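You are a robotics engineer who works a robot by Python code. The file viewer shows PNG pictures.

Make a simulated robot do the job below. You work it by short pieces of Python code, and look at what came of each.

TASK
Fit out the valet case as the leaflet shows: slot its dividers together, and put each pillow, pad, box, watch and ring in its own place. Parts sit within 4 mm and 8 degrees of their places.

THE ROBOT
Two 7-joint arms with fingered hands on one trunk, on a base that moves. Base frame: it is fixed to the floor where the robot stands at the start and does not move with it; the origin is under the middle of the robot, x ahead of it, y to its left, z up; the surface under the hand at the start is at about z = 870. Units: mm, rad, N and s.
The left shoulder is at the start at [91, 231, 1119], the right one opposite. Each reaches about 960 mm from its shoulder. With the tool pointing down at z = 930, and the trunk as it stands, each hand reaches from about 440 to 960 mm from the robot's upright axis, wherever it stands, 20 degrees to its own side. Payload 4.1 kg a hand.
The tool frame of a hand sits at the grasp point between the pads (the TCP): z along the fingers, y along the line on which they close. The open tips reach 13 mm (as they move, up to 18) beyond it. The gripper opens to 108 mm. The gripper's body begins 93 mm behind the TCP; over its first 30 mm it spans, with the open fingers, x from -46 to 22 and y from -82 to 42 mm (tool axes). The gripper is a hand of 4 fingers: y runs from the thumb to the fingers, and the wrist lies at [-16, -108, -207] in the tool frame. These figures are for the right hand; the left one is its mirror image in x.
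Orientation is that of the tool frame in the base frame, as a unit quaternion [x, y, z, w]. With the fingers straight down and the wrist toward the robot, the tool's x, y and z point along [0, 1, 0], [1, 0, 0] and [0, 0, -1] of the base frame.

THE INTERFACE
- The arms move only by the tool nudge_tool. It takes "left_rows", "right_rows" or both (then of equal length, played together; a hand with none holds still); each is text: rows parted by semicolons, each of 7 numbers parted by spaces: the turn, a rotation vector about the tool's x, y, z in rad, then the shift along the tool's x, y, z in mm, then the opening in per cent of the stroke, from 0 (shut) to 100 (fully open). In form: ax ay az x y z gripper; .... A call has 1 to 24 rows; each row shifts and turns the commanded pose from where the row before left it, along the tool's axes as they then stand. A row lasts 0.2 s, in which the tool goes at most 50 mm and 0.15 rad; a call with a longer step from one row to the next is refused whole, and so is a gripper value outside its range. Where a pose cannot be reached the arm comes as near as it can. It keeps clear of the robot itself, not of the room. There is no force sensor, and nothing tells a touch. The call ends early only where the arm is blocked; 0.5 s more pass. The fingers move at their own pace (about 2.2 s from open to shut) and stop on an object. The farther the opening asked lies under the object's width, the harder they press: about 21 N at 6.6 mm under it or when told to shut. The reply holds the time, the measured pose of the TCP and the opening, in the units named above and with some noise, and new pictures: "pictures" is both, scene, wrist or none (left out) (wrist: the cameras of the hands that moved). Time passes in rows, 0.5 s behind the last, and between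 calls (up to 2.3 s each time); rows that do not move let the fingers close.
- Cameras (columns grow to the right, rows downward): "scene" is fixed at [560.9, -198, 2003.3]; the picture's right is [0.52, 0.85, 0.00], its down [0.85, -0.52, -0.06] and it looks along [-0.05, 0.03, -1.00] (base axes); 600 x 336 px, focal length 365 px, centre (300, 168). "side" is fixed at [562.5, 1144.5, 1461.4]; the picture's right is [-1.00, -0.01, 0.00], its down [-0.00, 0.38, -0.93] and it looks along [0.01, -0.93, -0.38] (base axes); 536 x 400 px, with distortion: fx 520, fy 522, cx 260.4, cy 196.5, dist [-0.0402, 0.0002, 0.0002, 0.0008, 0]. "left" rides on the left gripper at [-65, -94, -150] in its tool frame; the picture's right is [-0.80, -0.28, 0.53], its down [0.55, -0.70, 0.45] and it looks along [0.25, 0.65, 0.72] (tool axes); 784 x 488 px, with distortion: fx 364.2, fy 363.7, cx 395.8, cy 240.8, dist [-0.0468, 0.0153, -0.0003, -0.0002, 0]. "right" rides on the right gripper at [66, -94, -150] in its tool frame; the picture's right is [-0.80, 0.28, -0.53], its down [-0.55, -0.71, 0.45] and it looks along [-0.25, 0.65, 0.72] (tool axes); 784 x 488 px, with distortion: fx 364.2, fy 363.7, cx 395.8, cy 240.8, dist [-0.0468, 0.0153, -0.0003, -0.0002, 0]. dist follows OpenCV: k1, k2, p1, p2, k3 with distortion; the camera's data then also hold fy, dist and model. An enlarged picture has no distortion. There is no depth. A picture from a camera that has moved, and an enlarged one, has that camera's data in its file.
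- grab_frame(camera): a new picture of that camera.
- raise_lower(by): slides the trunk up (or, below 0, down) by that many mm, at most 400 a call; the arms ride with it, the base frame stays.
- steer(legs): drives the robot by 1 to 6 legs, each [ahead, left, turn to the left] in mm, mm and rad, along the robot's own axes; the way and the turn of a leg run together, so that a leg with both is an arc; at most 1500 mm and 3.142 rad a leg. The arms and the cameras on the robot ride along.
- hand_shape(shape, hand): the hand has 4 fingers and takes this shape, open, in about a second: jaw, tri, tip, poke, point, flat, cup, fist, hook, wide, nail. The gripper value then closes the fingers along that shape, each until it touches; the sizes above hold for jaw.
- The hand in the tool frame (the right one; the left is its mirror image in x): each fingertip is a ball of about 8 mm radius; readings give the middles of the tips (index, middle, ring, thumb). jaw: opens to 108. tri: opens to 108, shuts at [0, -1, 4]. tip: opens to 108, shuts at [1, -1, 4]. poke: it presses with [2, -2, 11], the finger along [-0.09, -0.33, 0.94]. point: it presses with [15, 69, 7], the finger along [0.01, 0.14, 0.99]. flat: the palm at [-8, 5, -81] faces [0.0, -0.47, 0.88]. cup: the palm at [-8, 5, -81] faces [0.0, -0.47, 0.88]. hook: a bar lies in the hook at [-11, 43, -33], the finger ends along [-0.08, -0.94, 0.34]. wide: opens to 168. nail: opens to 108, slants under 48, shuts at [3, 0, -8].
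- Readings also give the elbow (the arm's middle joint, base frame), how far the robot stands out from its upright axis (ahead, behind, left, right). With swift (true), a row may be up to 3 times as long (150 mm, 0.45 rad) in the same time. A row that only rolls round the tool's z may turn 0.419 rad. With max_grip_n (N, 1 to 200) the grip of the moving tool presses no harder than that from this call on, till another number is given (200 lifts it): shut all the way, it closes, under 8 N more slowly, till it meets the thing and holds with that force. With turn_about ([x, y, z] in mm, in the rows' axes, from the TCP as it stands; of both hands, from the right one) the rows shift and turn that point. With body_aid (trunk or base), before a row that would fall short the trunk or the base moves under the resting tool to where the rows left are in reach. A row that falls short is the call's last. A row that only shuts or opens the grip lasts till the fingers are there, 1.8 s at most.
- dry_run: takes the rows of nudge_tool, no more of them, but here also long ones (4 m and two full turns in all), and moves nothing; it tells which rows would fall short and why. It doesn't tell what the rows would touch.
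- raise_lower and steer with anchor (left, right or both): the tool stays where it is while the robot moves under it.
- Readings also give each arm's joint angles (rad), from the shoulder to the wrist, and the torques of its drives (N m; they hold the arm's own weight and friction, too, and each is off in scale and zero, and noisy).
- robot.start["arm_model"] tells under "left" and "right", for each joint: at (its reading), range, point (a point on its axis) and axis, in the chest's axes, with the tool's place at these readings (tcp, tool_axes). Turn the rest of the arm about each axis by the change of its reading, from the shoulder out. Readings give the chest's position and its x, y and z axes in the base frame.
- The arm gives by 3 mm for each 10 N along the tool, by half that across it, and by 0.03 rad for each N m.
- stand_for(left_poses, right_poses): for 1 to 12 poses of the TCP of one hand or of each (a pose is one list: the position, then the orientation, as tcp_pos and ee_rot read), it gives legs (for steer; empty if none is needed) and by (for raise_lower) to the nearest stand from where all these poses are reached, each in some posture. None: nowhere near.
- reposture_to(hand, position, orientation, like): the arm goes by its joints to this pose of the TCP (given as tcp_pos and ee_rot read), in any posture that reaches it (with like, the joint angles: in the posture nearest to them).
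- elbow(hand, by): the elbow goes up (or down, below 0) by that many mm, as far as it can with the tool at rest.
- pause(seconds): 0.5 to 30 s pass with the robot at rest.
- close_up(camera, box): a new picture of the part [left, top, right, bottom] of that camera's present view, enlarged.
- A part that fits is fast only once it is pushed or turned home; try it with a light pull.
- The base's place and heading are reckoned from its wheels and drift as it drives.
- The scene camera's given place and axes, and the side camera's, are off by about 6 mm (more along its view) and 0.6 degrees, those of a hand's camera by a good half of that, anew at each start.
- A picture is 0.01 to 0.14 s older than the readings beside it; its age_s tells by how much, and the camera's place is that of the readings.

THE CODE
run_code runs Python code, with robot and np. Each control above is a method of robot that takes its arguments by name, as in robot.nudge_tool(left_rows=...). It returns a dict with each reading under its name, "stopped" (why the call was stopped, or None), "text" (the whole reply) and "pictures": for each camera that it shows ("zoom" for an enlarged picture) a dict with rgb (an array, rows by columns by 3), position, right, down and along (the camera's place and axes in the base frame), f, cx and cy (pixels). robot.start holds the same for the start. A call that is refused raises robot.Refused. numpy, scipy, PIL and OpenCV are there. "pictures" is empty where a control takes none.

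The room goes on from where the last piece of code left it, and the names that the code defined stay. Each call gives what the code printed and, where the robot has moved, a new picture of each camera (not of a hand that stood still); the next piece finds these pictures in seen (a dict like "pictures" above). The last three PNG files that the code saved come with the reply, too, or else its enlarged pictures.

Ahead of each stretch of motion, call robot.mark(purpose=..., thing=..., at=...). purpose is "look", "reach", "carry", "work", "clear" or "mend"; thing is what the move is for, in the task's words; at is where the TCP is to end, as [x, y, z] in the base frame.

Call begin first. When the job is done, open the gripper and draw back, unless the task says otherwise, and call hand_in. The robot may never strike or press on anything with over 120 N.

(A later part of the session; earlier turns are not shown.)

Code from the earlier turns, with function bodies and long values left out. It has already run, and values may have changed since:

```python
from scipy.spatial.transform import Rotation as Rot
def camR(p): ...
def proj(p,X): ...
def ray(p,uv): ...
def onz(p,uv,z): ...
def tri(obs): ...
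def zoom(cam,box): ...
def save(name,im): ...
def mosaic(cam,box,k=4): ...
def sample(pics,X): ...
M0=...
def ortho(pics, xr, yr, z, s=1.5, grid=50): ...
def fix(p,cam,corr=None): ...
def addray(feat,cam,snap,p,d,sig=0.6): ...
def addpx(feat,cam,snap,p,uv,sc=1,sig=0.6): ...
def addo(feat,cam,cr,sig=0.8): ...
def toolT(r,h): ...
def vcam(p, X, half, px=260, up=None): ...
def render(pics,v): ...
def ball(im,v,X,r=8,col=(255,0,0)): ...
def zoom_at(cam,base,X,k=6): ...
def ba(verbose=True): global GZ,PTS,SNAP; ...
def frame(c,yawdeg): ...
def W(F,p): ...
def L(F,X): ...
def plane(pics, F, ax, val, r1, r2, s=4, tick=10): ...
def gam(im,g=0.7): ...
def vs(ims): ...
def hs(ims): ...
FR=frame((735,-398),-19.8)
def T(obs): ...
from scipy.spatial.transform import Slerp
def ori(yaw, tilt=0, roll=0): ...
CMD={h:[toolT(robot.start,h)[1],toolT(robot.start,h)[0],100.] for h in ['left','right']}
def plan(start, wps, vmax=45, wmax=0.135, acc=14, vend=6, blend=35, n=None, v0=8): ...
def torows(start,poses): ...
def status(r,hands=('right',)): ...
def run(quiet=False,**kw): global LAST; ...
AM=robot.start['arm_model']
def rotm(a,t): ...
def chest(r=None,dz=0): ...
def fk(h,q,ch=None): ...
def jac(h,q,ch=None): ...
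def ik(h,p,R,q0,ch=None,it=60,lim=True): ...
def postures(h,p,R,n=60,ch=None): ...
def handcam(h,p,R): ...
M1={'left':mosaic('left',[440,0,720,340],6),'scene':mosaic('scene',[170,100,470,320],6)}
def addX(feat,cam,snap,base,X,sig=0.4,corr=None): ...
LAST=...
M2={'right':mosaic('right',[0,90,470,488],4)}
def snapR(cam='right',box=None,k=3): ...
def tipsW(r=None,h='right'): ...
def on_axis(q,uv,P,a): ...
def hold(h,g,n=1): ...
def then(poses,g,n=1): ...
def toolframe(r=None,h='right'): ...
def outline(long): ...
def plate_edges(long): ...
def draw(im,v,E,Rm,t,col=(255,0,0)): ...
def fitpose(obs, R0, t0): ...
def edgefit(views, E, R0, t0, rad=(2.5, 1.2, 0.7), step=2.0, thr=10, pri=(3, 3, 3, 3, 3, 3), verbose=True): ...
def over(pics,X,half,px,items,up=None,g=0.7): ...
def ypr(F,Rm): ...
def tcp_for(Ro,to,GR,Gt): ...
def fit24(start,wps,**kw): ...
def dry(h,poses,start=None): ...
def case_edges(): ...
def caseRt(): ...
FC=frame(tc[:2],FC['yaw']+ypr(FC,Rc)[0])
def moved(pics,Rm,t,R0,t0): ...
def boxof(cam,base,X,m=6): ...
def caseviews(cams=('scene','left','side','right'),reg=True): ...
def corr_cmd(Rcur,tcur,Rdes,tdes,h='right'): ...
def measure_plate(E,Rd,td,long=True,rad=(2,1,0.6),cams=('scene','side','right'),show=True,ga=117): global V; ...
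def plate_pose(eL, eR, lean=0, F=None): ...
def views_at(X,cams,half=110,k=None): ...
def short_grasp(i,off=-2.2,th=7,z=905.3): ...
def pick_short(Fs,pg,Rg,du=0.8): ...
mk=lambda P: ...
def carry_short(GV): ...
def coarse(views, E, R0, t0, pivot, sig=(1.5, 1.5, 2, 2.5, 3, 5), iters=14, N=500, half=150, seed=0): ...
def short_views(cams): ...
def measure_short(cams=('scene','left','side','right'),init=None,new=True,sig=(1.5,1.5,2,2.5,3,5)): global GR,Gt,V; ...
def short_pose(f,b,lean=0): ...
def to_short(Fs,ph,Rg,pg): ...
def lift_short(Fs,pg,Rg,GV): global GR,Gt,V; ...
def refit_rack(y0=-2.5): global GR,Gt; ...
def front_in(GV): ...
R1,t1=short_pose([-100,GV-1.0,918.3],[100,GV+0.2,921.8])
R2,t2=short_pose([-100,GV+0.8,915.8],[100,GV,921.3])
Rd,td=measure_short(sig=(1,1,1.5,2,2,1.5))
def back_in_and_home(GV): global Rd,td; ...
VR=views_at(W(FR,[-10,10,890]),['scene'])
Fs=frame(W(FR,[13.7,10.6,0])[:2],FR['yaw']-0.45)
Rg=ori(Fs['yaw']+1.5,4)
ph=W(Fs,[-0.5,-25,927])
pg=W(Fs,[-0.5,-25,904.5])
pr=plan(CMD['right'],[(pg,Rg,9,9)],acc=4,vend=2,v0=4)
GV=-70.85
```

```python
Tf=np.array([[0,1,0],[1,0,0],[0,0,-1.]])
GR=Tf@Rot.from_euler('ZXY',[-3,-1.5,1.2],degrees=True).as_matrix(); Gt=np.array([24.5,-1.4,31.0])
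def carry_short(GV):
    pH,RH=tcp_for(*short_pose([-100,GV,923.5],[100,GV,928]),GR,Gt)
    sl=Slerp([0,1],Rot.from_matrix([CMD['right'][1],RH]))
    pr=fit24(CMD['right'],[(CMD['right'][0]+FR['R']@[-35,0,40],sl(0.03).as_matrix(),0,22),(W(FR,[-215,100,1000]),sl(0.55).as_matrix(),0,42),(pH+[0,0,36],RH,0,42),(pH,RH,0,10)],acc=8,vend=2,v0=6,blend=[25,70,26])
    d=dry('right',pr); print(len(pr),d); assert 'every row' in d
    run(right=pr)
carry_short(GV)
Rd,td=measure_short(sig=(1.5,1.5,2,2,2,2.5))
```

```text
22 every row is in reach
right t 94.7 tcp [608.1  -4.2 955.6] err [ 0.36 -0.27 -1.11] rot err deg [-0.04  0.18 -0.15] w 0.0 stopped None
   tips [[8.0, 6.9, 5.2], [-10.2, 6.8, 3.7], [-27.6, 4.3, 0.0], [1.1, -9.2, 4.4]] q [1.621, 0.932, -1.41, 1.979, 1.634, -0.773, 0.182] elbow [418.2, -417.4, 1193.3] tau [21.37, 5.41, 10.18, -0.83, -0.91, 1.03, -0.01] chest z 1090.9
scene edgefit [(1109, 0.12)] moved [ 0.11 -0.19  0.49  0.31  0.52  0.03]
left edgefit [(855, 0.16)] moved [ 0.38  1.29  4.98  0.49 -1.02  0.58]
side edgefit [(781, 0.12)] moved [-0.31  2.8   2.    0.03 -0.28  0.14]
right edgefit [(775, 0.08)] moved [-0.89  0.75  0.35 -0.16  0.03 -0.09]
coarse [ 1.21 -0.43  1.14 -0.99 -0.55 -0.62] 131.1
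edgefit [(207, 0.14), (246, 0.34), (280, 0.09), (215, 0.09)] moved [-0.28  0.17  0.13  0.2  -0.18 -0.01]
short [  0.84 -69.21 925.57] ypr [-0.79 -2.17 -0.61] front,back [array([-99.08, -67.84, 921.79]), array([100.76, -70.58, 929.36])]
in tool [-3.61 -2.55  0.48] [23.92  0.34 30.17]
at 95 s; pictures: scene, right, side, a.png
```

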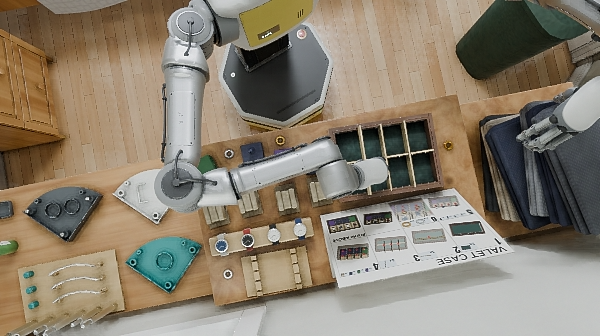

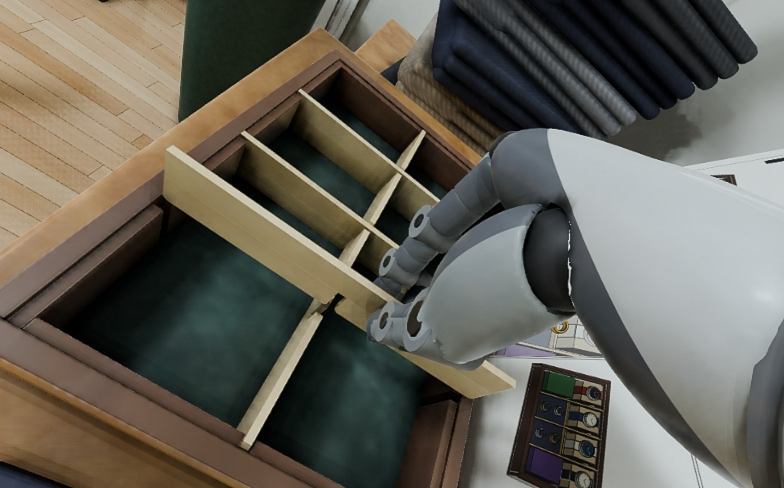

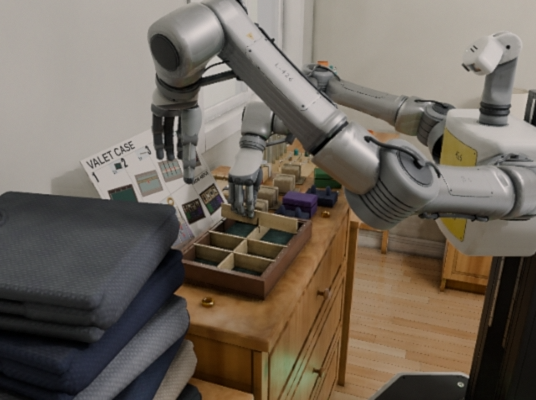

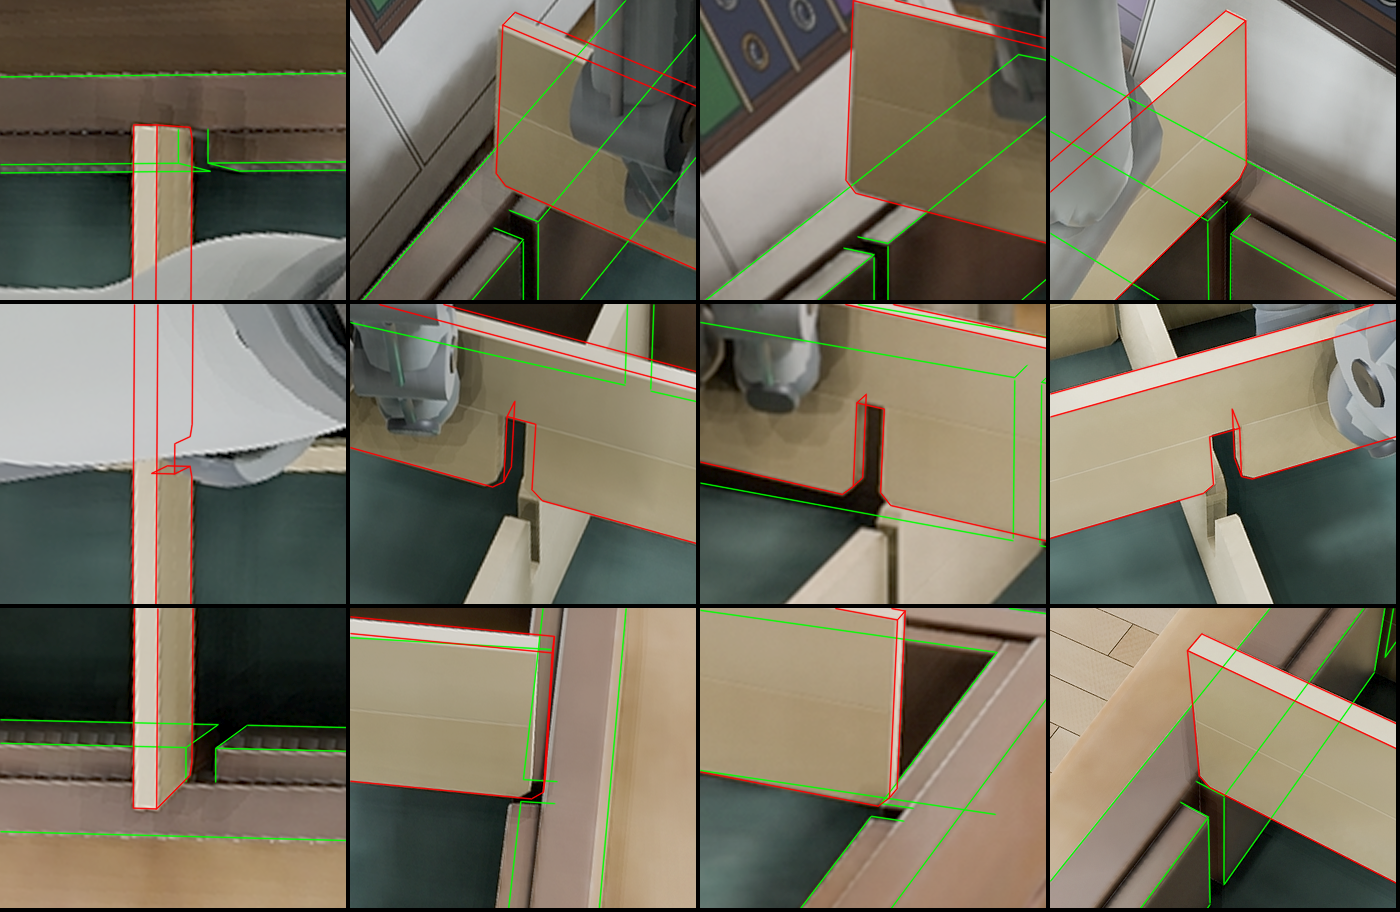

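```python
C3=('scene','side','right')
Rd,td=measure_short(cams=C3,init=(Rd,td),new=False,sig=(1,1,1,1,1,1))
R1,t1=short_pose([-99.6,GV+1.6,918.6],[100.4,GV,924.5]); R2,t2=short_pose([-100,GV-0.9,915.3],[100,GV,922.3])
r=run(right=plan(CMD['right'],[(*corr_cmd(Rd,td,R1,t1),0,3),(*corr_cmd(Rd,td,R2,t2),0,1.5)],acc=3,vend=1.5,v0=2,blend=0))
Rd,td=measure_short(cams=C3,sig=(1,1,1.5,2,2,1.5))
```

```text
coarse [-0.1  -0.13  0.05 -0.   -0.25 -0.01] 95.9
edgefit [(208, 0.11), (281, 0.09), (216, 0.1)] moved [-0.11 -0.03  0.02 -0.37  0.15 -0.  ]
short [  0.88 -69.27 925.65] ypr [-0.79 -2.18 -0.63] front,back [array([-99.04, -67.88, 921.85]), array([100.8 , -70.65, 929.46])]
in tool [-3.62 -2.55  0.46] [23.88  0.28 30.09]
right t 96.2 tcp [607.5  -4.3 951. ] err [0.98 0.5  1.23] rot err deg [-0.16  0.22 -0.26] w 0.0 stopped None
   tips [[8.0, 6.9, 5.2], [-10.2, 6.8, 3.7], [-27.6, 4.3, 0.0], [1.1, -9.2, 4.4]] q [1.616, 0.922, -1.408, 1.963, 1.66, -0.789, 0.145] elbow [422.1, -416.0, 1190.0] tau [21.16, 5.24, 10.27, -0.55, -0.91, 1.01, 0.12] chest z 1090.9
scene edgefit [(1090, 0.12)] moved [ 0.12 -0.23  0.7   0.26  0.59  0.05]
side edgefit [(771, 0.1)] moved [-0.31  2.43  1.83 -0.03 -0.29  0.1 ]
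right edgefit [(766, 0.08)] moved [-0.92  0.59  0.31 -0.08  0.04 -0.04]
coarse [-0.65 -0.81 -0.89  0.07  0.69 -0.02] 96.9
edgefit [(208, 0.11), (277, 0.09), (217, 0.1)] moved [ 0.03 -0.13  0.04 -0.54  0.22  0.02]
short [  1.17 -71.4  920.36] ypr [ 0.16 -1.94  1.14] front,back [array([-98.77, -71.68, 916.98]), array([101.12, -71.11, 923.73])]
in tool [-3.62 -2.48  1.48] [23.06 -0.82 30.85]
at 96 s; pictures: scene, right, side, a.png
```

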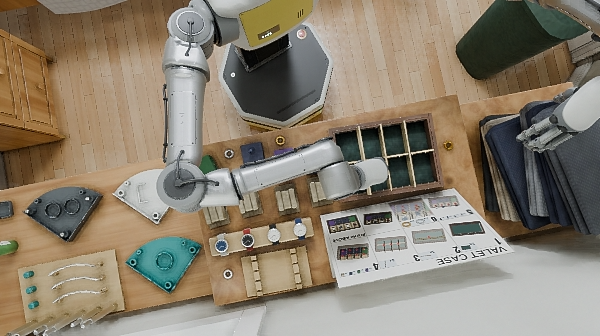

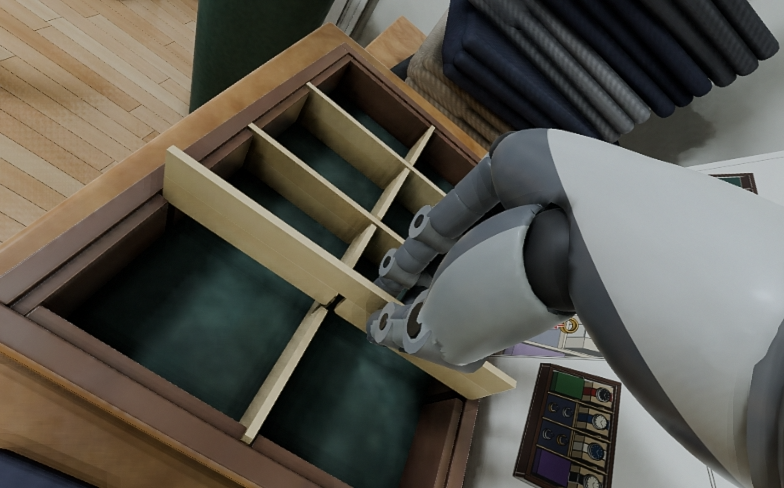

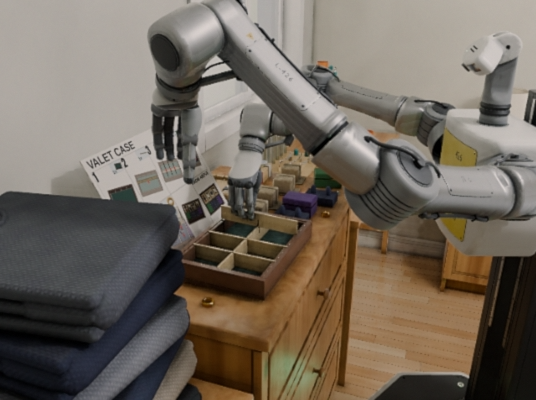

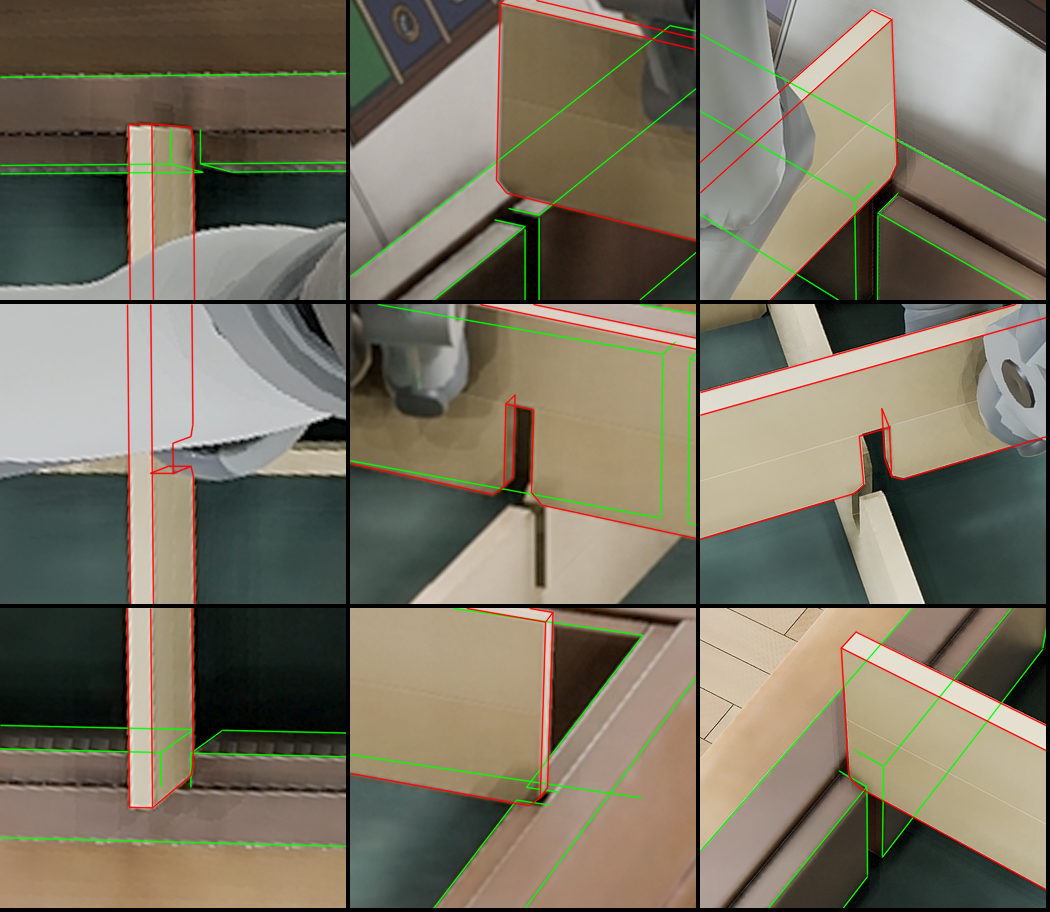

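```python
R1,t1=short_pose([-100,GV+0.2,915],[100,GV,920.8],0.3); R2,t2=short_pose([-100,GV,911.5],[100,GV,912.5],0)
run(right=plan(CMD['right'],[(*corr_cmd(Rd,td,R1,t1),0,2),(*corr_cmd(Rd,td,R2,t2),0,3.5)],acc=3,vend=2,v0=2,blend=0))
Rd,td=measure_short(cams=C3,sig=(1,1,2,2.5,2,1.5))
e=[L(FC,td+Rd@[0,a,0]) for a in(100,-100)]
if max(e[0][2],e[1][2])<916.3:
    Rdes,tdes=short_pose([-100,GV,884],[100,GV,884],0)
    run(right=plan(CMD['right'],[(*corr_cmd(Rd,td,Rdes,tdes),0,6)],acc=3,vend=2,v0=3))
    Rd,td=measure_short(cams=C3,sig=(0.7,0.7,1.5,1,0.7,0.7))
```

```text
right t 98.0 tcp [606.8  -5.2 940.5] err [ 0.62 -0.44 -0.28] rot err deg [-0.05  0.12  0.  ] w 0.0 stopped None
   tips [[8.0, 6.9, 5.2], [-10.2, 6.8, 3.7], [-27.6, 4.3, 0.0], [1.1, -9.2, 4.4]] q [1.585, 0.927, -1.4, 1.963, 1.669, -0.763, 0.129] elbow [420.0, -419.5, 1180.1] tau [21.98, 4.72, 10.1, 0.23, -0.9, 1.14, 0.02] chest z 1090.9
scene edgefit [(1111, 0.12)] moved [ 0.11 -0.24  0.76  0.23  0.57  0.04]
side edgefit [(800, 0.13)] moved [-0.26  2.17  1.64 -0.03 -0.33  0.11]
right edgefit [(761, 0.09)] moved [-1.39 -0.17  0.6  -0.34  0.14  0.19]
coarse [ 0.22  0.64  1.45 -0.09 -0.67 -0.29] 88.5
edgefit [(210, 0.08), (264, 0.09), (216, 0.05)] moved [-0.12 -0.05  0.1  -0.36  0.1  -0.02]
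short [ -0.68 -71.34 911.99] ypr [-0.05 -0.46 -0.61] front,back [array([-100.68,  -71.25,  911.18]), array([ 99.32, -71.42, 912.79])]
in tool [-3.92 -2.6   1.01] [23.78 -0.2  29.38]
right t 99.7 tcp [608.1  -4.3 911.7] err [ 0.77  0.05 -0.88] rot err deg [-0.28 -0.09  0.09] w 0.0 stopped None
   tips [[7.6, 5.9, 4.7], [-10.2, 6.8, 3.7], [-27.6, 4.3, 0.0], [1.1, -9.2, 4.4]] q [1.564, 0.904, -1.44, 1.955, 1.625, -0.733, 0.138] elbow [423.7, -416.0, 1171.9] tau [20.66, 4.67, 9.67, 0.05, -0.63, 0.76, -0.05] chest z 1090.4
scene edgefit [(1123, 0.12)] moved [ 0.1  -0.24  0.85  0.16  0.57  0.03]
side edgefit [(909, 0.1)] moved [-0.32  2.17  1.71 -0.01 -0.3   0.07]
right edgefit [(686, 0.11)] moved [ 0.03 -0.69  0.26 -0.4   0.16 -0.07]
coarse [ 0.54  0.47  0.72  0.47 -2.45 -0.22] 77.5
edgefit [(190, 0.14), (217, 0.19), (190, 0.07)] moved [ 0.15 -1.63 -0.04 -4.19  1.66  0.27]
short [  0.19 -70.28 884.17] ypr [0.03 0.16 0.27] front,back [array([-99.81, -70.33, 884.44]), array([100.19, -70.23, 883.9 ])]
in tool [-3.98 -2.17  1.14] [23.71 -0.03 28.49]
at 100 s; pictures: scene, right, side, a.png
```

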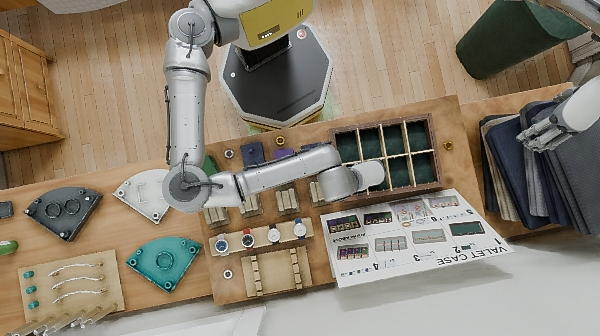

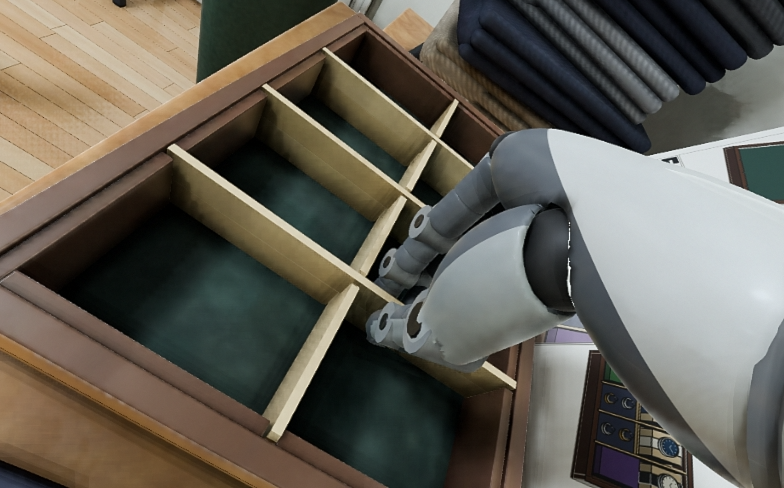

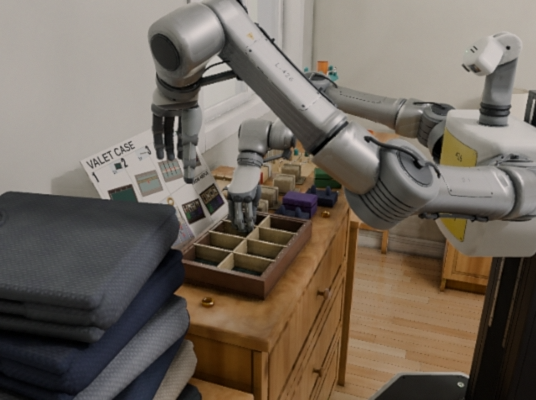

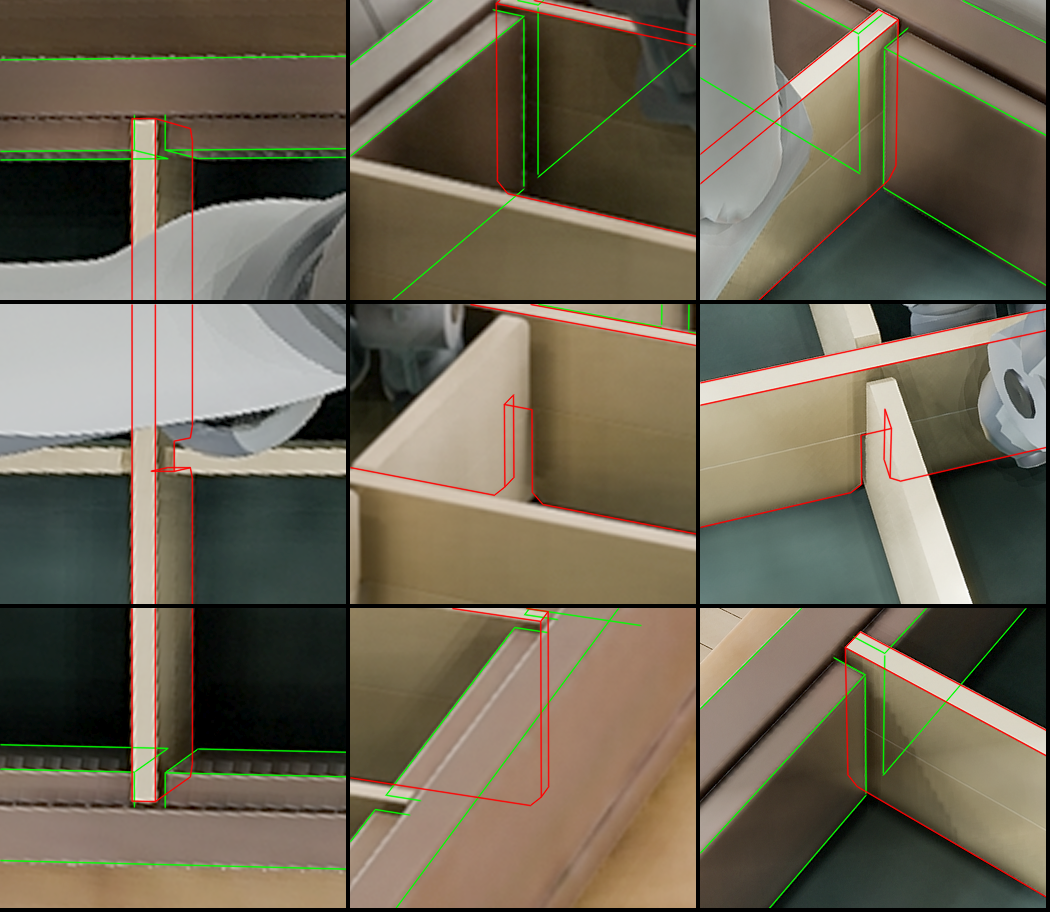

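```python
F0={c:fix(M0[c],c) for c in M0}; F1={c:fix(M1[c],c) for c in M1}; F2=fix(M2['right'],'right')
FP=frame((480,-270),-19.8)
save('a.png',gam(plane(F1['scene'],FP,'z',913,(-125,150),(-215,215),3.4)))
save('b.png',gam(plane(F0['right'],FP,'z',913,(-125,150),(-215,215),3.4)))
```

```text
at 100 s; pictures: a.png, b.png
```

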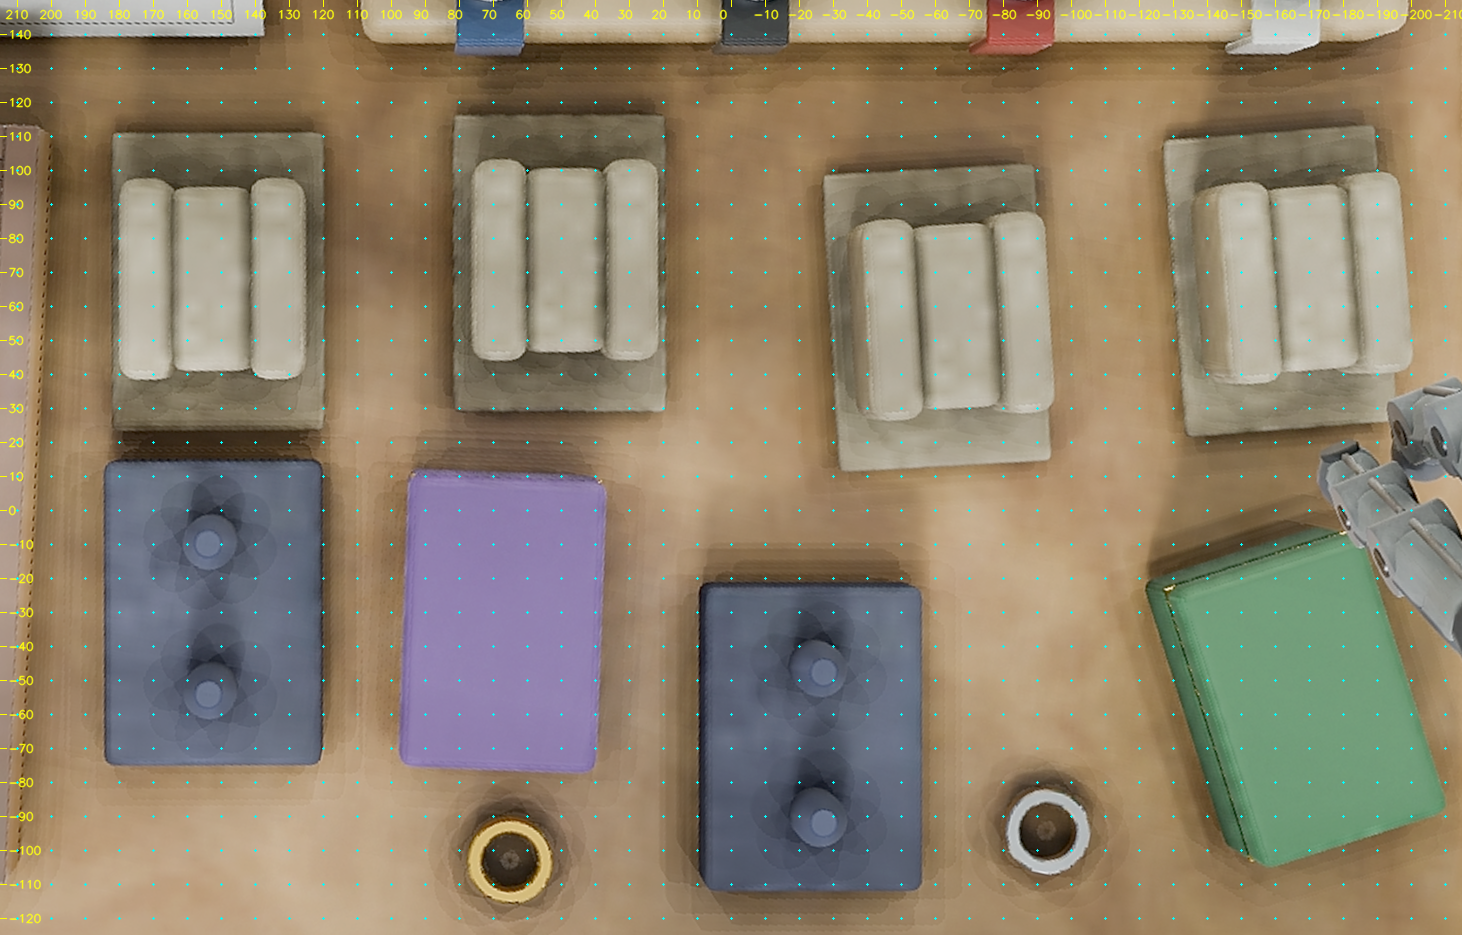

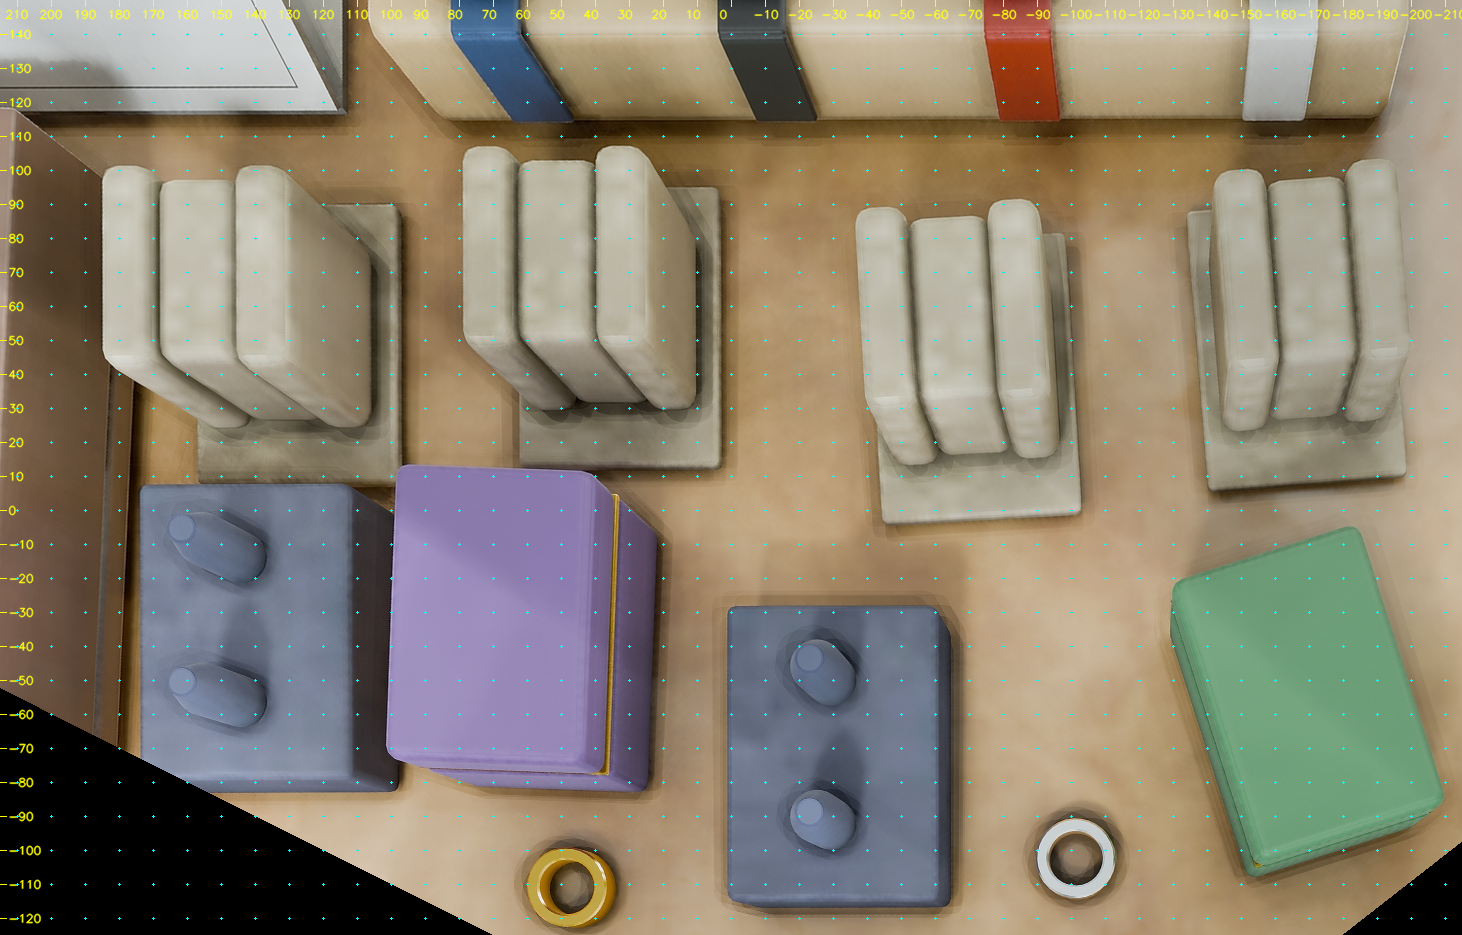

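```python
ims=[gam(plane(F0['side'],FP,'v',95.5,(865,935),(-125,20),4.6)),gam(plane(F0['side'],FP,'v',-24,(865,935),(-125,20),4.6))]
ims2=[gam(plane(F0['side'],FP,'v',76,(865,935),(0,145),4.6)),gam(plane(F0['side'],FP,'v',80.5,(865,935),(105,250),4.6))]
ims3=[gam(plane(F2,FP,'u',45,(865,935),(-20,125),4.6)),gam(plane(F2,FP,'u',140,(865,935),(-40,105),4.6))]
save('a.png',vs([hs(ims),hs(ims2),hs(ims3)]))
save('b.png',vs([gam(plane(F1['scene'],FP,'z',925,(120,215),(-215,115),4.4)),gam(plane(F2,FP,'z',925,(105,215),(-215,115),4.4))]))
```

```text
at 100 s; pictures: a.png, b.png
```

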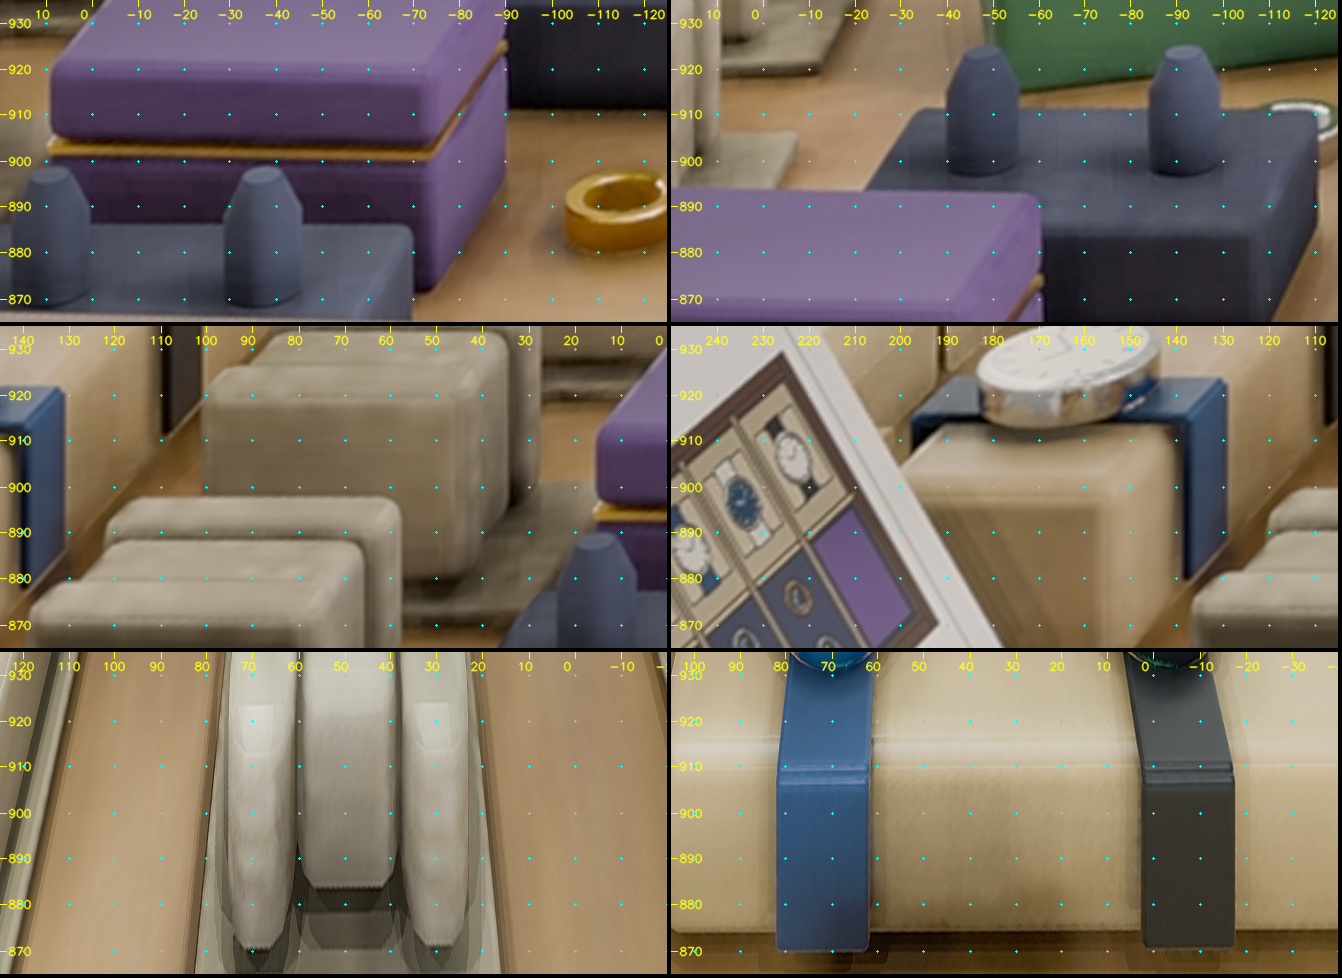

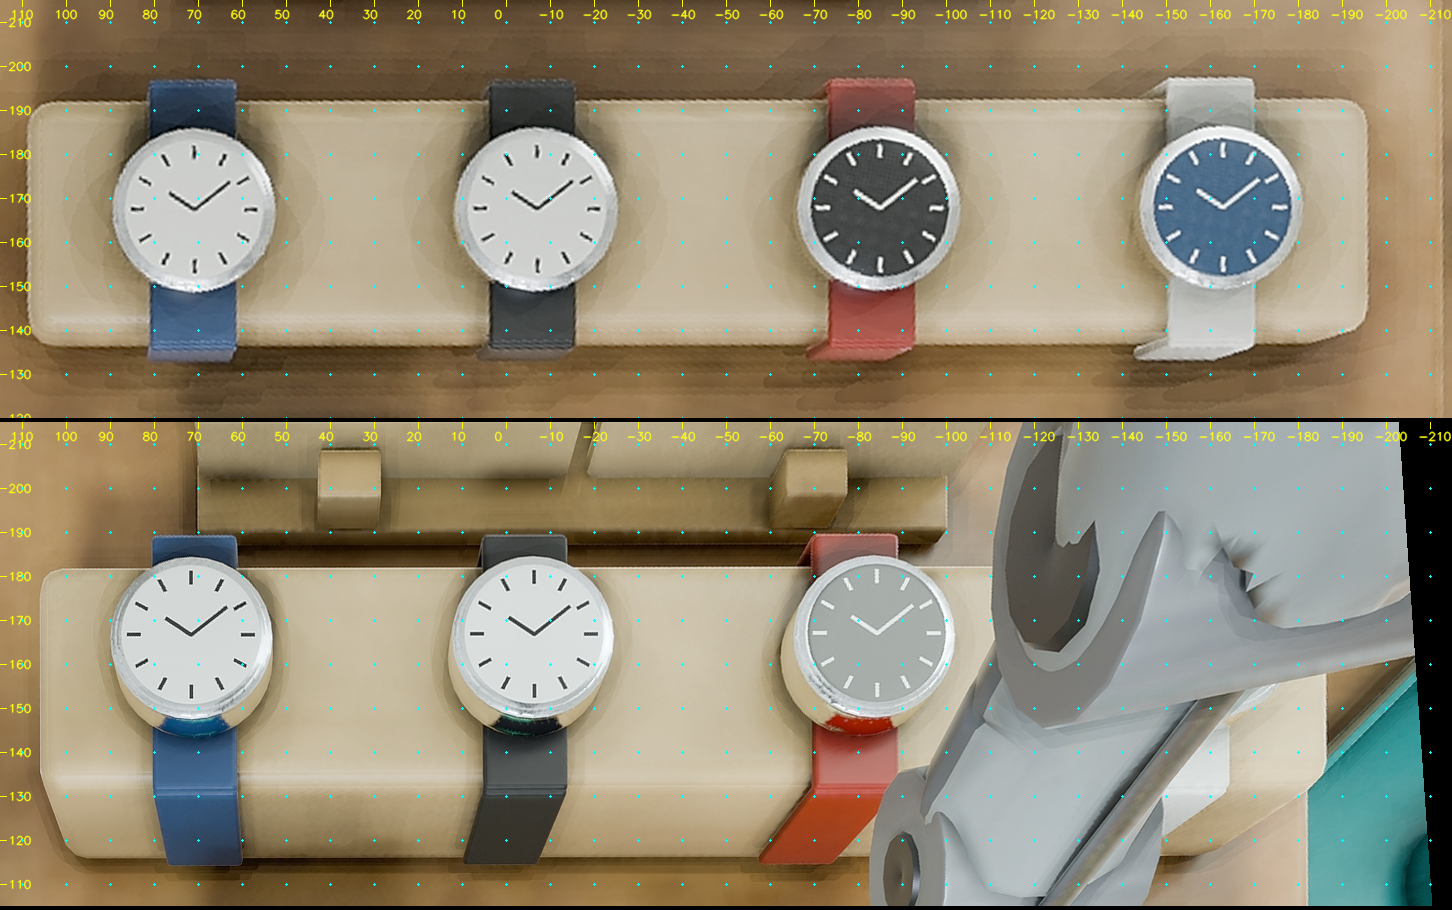

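```python
def best(h,p,R,dz=0,n=40):
    o=[x for x in postures(h,p,R,n,chest(dz=dz)) if x[1][2]>1000 and x[0][5]<0.0 and x[0][0]>0.3]
    if not o: return None
    q,el,m=max(o,key=lambda x:x[2]); return q,el.round(),round(m,2)
items={'purple':(W(FP,[-32.5,67.3,915]),68),'green':(W(FP,[-55,-168,915]),87),'pil4':(W(FP,[68,-168,915]),73),'gplace':(W(FC,[-48.5,106,932]),68),'pplaceL':(W(FC,[48.5,106,932]),68),
'pad1':(W(FP,[-31,153,913]),-20),'pad2':(W(FP,[-67,-24,913]),-20),'padplaceR':(W(FC,[-48.5,-35,926]),-22),'padplaceL':(W(FC,[-48.5,35,926]),-22),
'pad1b':(W(FP,[-31,153,913]),160),'pad2b':(W(FP,[-67,-24,913]),160),'padplaceRb':(W(FC,[-48.5,-35,926]),158),'padplaceLb':(W(FC,[-48.5,35,926]),158),
'gA':(np.array([400,-173,880.]),70),'sA':(np.array([353,-330,880.]),70),'wW':(np.array([582,-481,915.]),-20),'wplaceL':(W(FC,[48.5,106,930]),-22)}
for k,(p,y) in items.items():
    print(k,p.round(),y,best('right',p,ori(y)))
for k in ['pad1','pad2','padplaceL']:
    for dz in(150,300): print(k,dz,best('right',items[k][0],ori(items[k][1]),dz))
```

```text
purple [ 472. -196.  915.] 68 (array([ 0.75,  1.32, -0.56,  2.46,  1.57, -1.11,  0.07]), array([ 253., -579., 1058.]), np.float64(0.06))
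green [ 371. -409.  915.] 87 (array([ 0.56,  2.06, -0.69,  2.23,  2.57, -0.99, -1.36]), array([  77., -582., 1261.]), np.float64(0.29))
pil4 [ 487. -451.  915.] 73 (array([ 1.84,  0.33,  2.13,  1.57, -1.58, -1.92, -2.71]), array([ 465., -240., 1211.]), np.float64(0.09))
gplace [607. 186. 932.] 68 (array([ 1.79,  0.47, -1.56,  1.68,  1.51, -0.69,  0.49]), array([ 466., -238., 1205.]), np.float64(0.84))
pplaceL [696. 149. 932.] 68 (array([ 1.82,  0.44, -1.63,  1.36,  1.91, -0.67,  0.02]), array([ 465., -223., 1212.]), np.float64(0.84))
pad1 [ 503. -116.  913.] -20 None
pad2 [ 409. -270.  913.] -20 None
padplaceR [553.  55. 926.] -22 (array([ 1.96,  0.52, -1.72,  2.1 ,  1.29, -1.49,  2.39]), array([ 447., -236., 1267.]), np.float64(0.41))
padplaceL [580. 120. 926.] -22 (array([ 2.06,  0.34, -1.79,  1.86,  1.39, -1.37,  2.33]), array([ 434., -162., 1282.]), np.float64(0.64))
pad1b [ 503. -116.  913.] 160 (array([ 1.11,  0.71, -0.66,  1.86,  2.11, -1.96, -1.28]), array([ 423., -403., 1010.]), np.float64(0.05))
pad2b [ 409. -270.  913.] 160 (array([ 2.05,  1.29, -2.07,  2.17,  2.55, -1.29, -2.01]), array([ 306., -490., 1301.]), np.float64(0.31))
padplaceRb [553.  55. 926.] 158 (array([ 1.73,  0.49, -1.41,  1.38,  2.44, -1.49, -1.59]), array([ 469., -249., 1189.]), np.float64(0.42))
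padplaceLb [580. 120. 926.] 158 (array([ 1.71,  0.27, -1.3 ,  1.06,  2.34, -1.63, -1.6 ]), array([ 470., -170., 1159.]), np.float64(0.38))
gA [ 400. -173.  880.] 70 (array([ 2.26, -0.23,  2.57,  2.28, -1.37, -1.65, -2.7 ]), array([ 366.,    4., 1259.]), np.float64(0.0))
sA [ 353. -330.  880.] 70 None
wW [ 582. -481.  915.] -20 (array([ 1.8 ,  0.01,  1.93,  1.81, -1.09, -1.28, -1.21]), array([ 461., -130., 1164.]), np.float64(0.41))
wplaceL [696. 149. 930.] -22 (array([ 2.1 ,  0.16, -1.99,  1.36,  1.6 , -1.14,  1.99]), array([ 420.,  -95., 1268.]), np.float64(0.56))
pad1 150 (array([ 1.21,  0.83, -1.66,  2.4 ,  0.56, -1.74,  2.25]), array([ 415., -428., 1184.]), np.float64(0.12))
pad1 300 (array([ 1.  ,  0.7 , -1.82,  2.08,  0.28, -1.56,  2.28]), array([ 392., -410., 1242.]), np.float64(0.43))
pad2 150 None
pad2 300 (array([ 0.38,  1.09, -1.42,  2.3 , -0.11, -1.45,  1.93]), array([ 193., -554., 1209.]), np.float64(0.21))
padplaceL 150 (array([ 1.84,  0.19, -1.96,  1.78,  1.16, -1.29,  2.49]), array([ 460., -135., 1331.]), np.float64(0.51))
padplaceL 300 (array([ 1.41,  0.09, -1.94,  1.51,  0.83, -1.38,  2.41]), array([ 454., -148., 1308.]), np.float64(0.49))
at 100 s; pictures: none, as the robot has not moved
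```

```python
def best2(h,p,R,q0,ch):
    rg=np.array(AM[h]['range']); q,e,pts=ik(h,p,R,q0,ch,lim=False)
    for k in range(40):
        pp,RR,pts,J=jac(h,q,ch); Nn=np.linalg.svd(J)[2][-1]
        m=np.minimum(q-rg[:,0],rg[:,1]-q); g=np.where(q-rg[:,0]<rg[:,1]-q,1,-1)*np.exp(-6*m)
        s=Nn@g
        if abs(s)<1e-4: break
        q,e,pts=ik(h,p,R,q+Nn*np.sign(s)*0.08*(1-k/42),ch,lim=False,it=8)
    m=np.minimum(q-rg[:,0],rg[:,1]-q)
    return '%5.2f j%d el%4d'%(m.min(),m.argmin()+1,pts[3][2]) if e<1 else '    none       '
items.update({'pil1':(W(FP,[68,153,912]),70),'pil2':(W(FP,[74,49,912]),70),'pplaceF':(W(FC,[-48.5,-106,932]),68),'wB':(np.array([661,-261,915.]),-20),'wB70':(np.array([661,-261,920.]),70),'sB':(np.array([666,-519,880.]),70),'gB':(np.array([682,262,880.]),60)})
q0=np.array(LAST['right_joint angles'])
for k,(p,y) in items.items():
    row=[]
    for dx,dz in[(0,0),(0,150),(0,250),(0,320),(-120,0),(-100,150)]:
        Rc_,tc_=chest(dz=dz); qq=q0.copy(); qq[6]+=np.radians(68-y)
        row.append(best2('right',p,ori(y),qq,(Rc_,tc_+[dx,0,0])))
    print('%-11s'%k,' | '.join(row))
```

```text
purple       0.06 j4 el 990 |  0.17 j4 el1318 |  0.39 j4 el1335 |  0.53 j4 el1337 |  0.45 j4 el1101 |  0.45 j4 el1105
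green        0.25 j4 el1220 |  0.31 j4 el1285 |  0.42 j4 el1271 |  0.55 j4 el1299 |  0.58 j4 el1113 |  0.56 j4 el1198
pil4         0.59 j4 el1113 |  0.62 j4 el1189 |  0.74 j4 el1239 |  0.88 j4 el1270 |  0.70 j6 el1115 |  0.85 j6 el1183
gplace       0.84 j4 el1167 |  0.76 j2 el1201 |  0.67 j2 el1228 |  0.59 j2 el1252 |  0.68 j2 el1150 |  0.63 j2 el1211
pplaceL      0.84 j2 el1152 |  0.74 j2 el1205 |  0.64 j2 el1245 |  0.52 j2 el1275 |     none        |     none       
pad1        -0.03 j4 el1289 |  0.11 j4 el1255 |  0.31 j4 el1240 |  0.45 j6 el1228 |  0.34 j4 el1238 |  0.39 j4 el1251
pad2        -0.35 j4 el1278 | -0.16 j4 el1268 |  0.10 j4 el1087 |  0.30 j4 el1130 | -0.02 j4 el1243 |  0.07 j4 el1256
padplaceR    0.41 j4 el1298 |  0.50 j7 el1291 |  0.48 j6 el1280 |  0.48 j6 el1271 |  0.69 j6 el1253 |  0.64 j6 el1274
padplaceL    0.65 j4 el1288 |  0.57 j6 el1290 |  0.53 j6 el1279 |  0.49 j2 el1268 |  0.68 j2 el1230 |  0.60 j2 el1259
pad1b        0.48 j5 el1178 |  0.68 j6 el1250 |  0.74 j6 el1285 |  0.77 j6 el1305 |  0.32 j6 el1186 |  0.50 j6 el1246
pad2b        0.32 j4 el1231 |  0.36 j4 el1300 |  0.48 j4 el1322 |  0.62 j4 el1334 |  0.41 j6 el1220 |  0.61 j6 el1282
padplaceRb   0.45 j6 el1161 |  0.59 j6 el1226 |  0.65 j6 el1264 |  0.58 j2 el1288 |     none        |  0.22 j6 el1203
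padplaceLb   0.38 j6 el1160 |  0.51 j6 el1220 |  0.41 j2 el1254 |     none        |     none        |     none       
gA          -0.15 j4 el1258 |  0.15 j4 el1297 |  0.36 j4 el1297 |  0.52 j4 el1298 |  0.21 j4 el 989 |  0.28 j4 el1270
sA          -0.03 j4 el1290 |  0.03 j4 el1325 |  0.48 j4 el1333 |  0.68 j4 el1331 |  0.25 j4 el1067 |  0.29 j4 el1147
wW           0.38 j4 el1097 |  0.48 j4 el1158 |  0.65 j4 el1271 |  0.81 j4 el1285 |  0.75 j4 el1148 |  0.78 j4 el1207
wplaceL      0.61 j2 el1227 |  0.50 j2 el1248 |  0.40 j2 el1252 |  0.28 j2 el1269 |     none        |     none       
pil1         0.45 j4 el1099 |  0.53 j4 el1130 |  0.68 j4 el1189 |  0.82 j4 el1237 |  0.96 j4 el1117 |  0.93 j4 el1182
pil2         0.41 j4 el1087 |  0.49 j4 el1124 |  0.62 j4 el1193 |  0.76 j4 el1244 |  0.88 j4 el1113 |  0.86 j4 el1180
pplaceF      0.26 j4 el1048 |  0.35 j4 el1275 |  0.49 j4 el1246 |  0.63 j4 el1231 |  0.67 j4 el1143 |  0.66 j4 el1164
wB           0.40 j4 el1193 |  0.52 j4 el1223 |  0.70 j4 el1233 |  0.87 j4 el1238 |  0.85 j6 el1168 |  0.90 j6 el1210
wB70         0.79 j4 el1123 |  0.84 j4 el1186 |  0.98 j4 el1225 |  1.14 j4 el1253 |  0.77 j6 el1116 |  0.93 j6 el1177
sB           0.60 j6 el1103 |  0.69 j6 el1165 |  0.33 j4 el1211 |     none        |     none        |     none       
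gB           0.55 j2 el1132 |  0.41 j2 el1181 |  0.16 j2 el1215 |     none        |     none        |     none
at 100 s; pictures: none, as the robot has not moved
```

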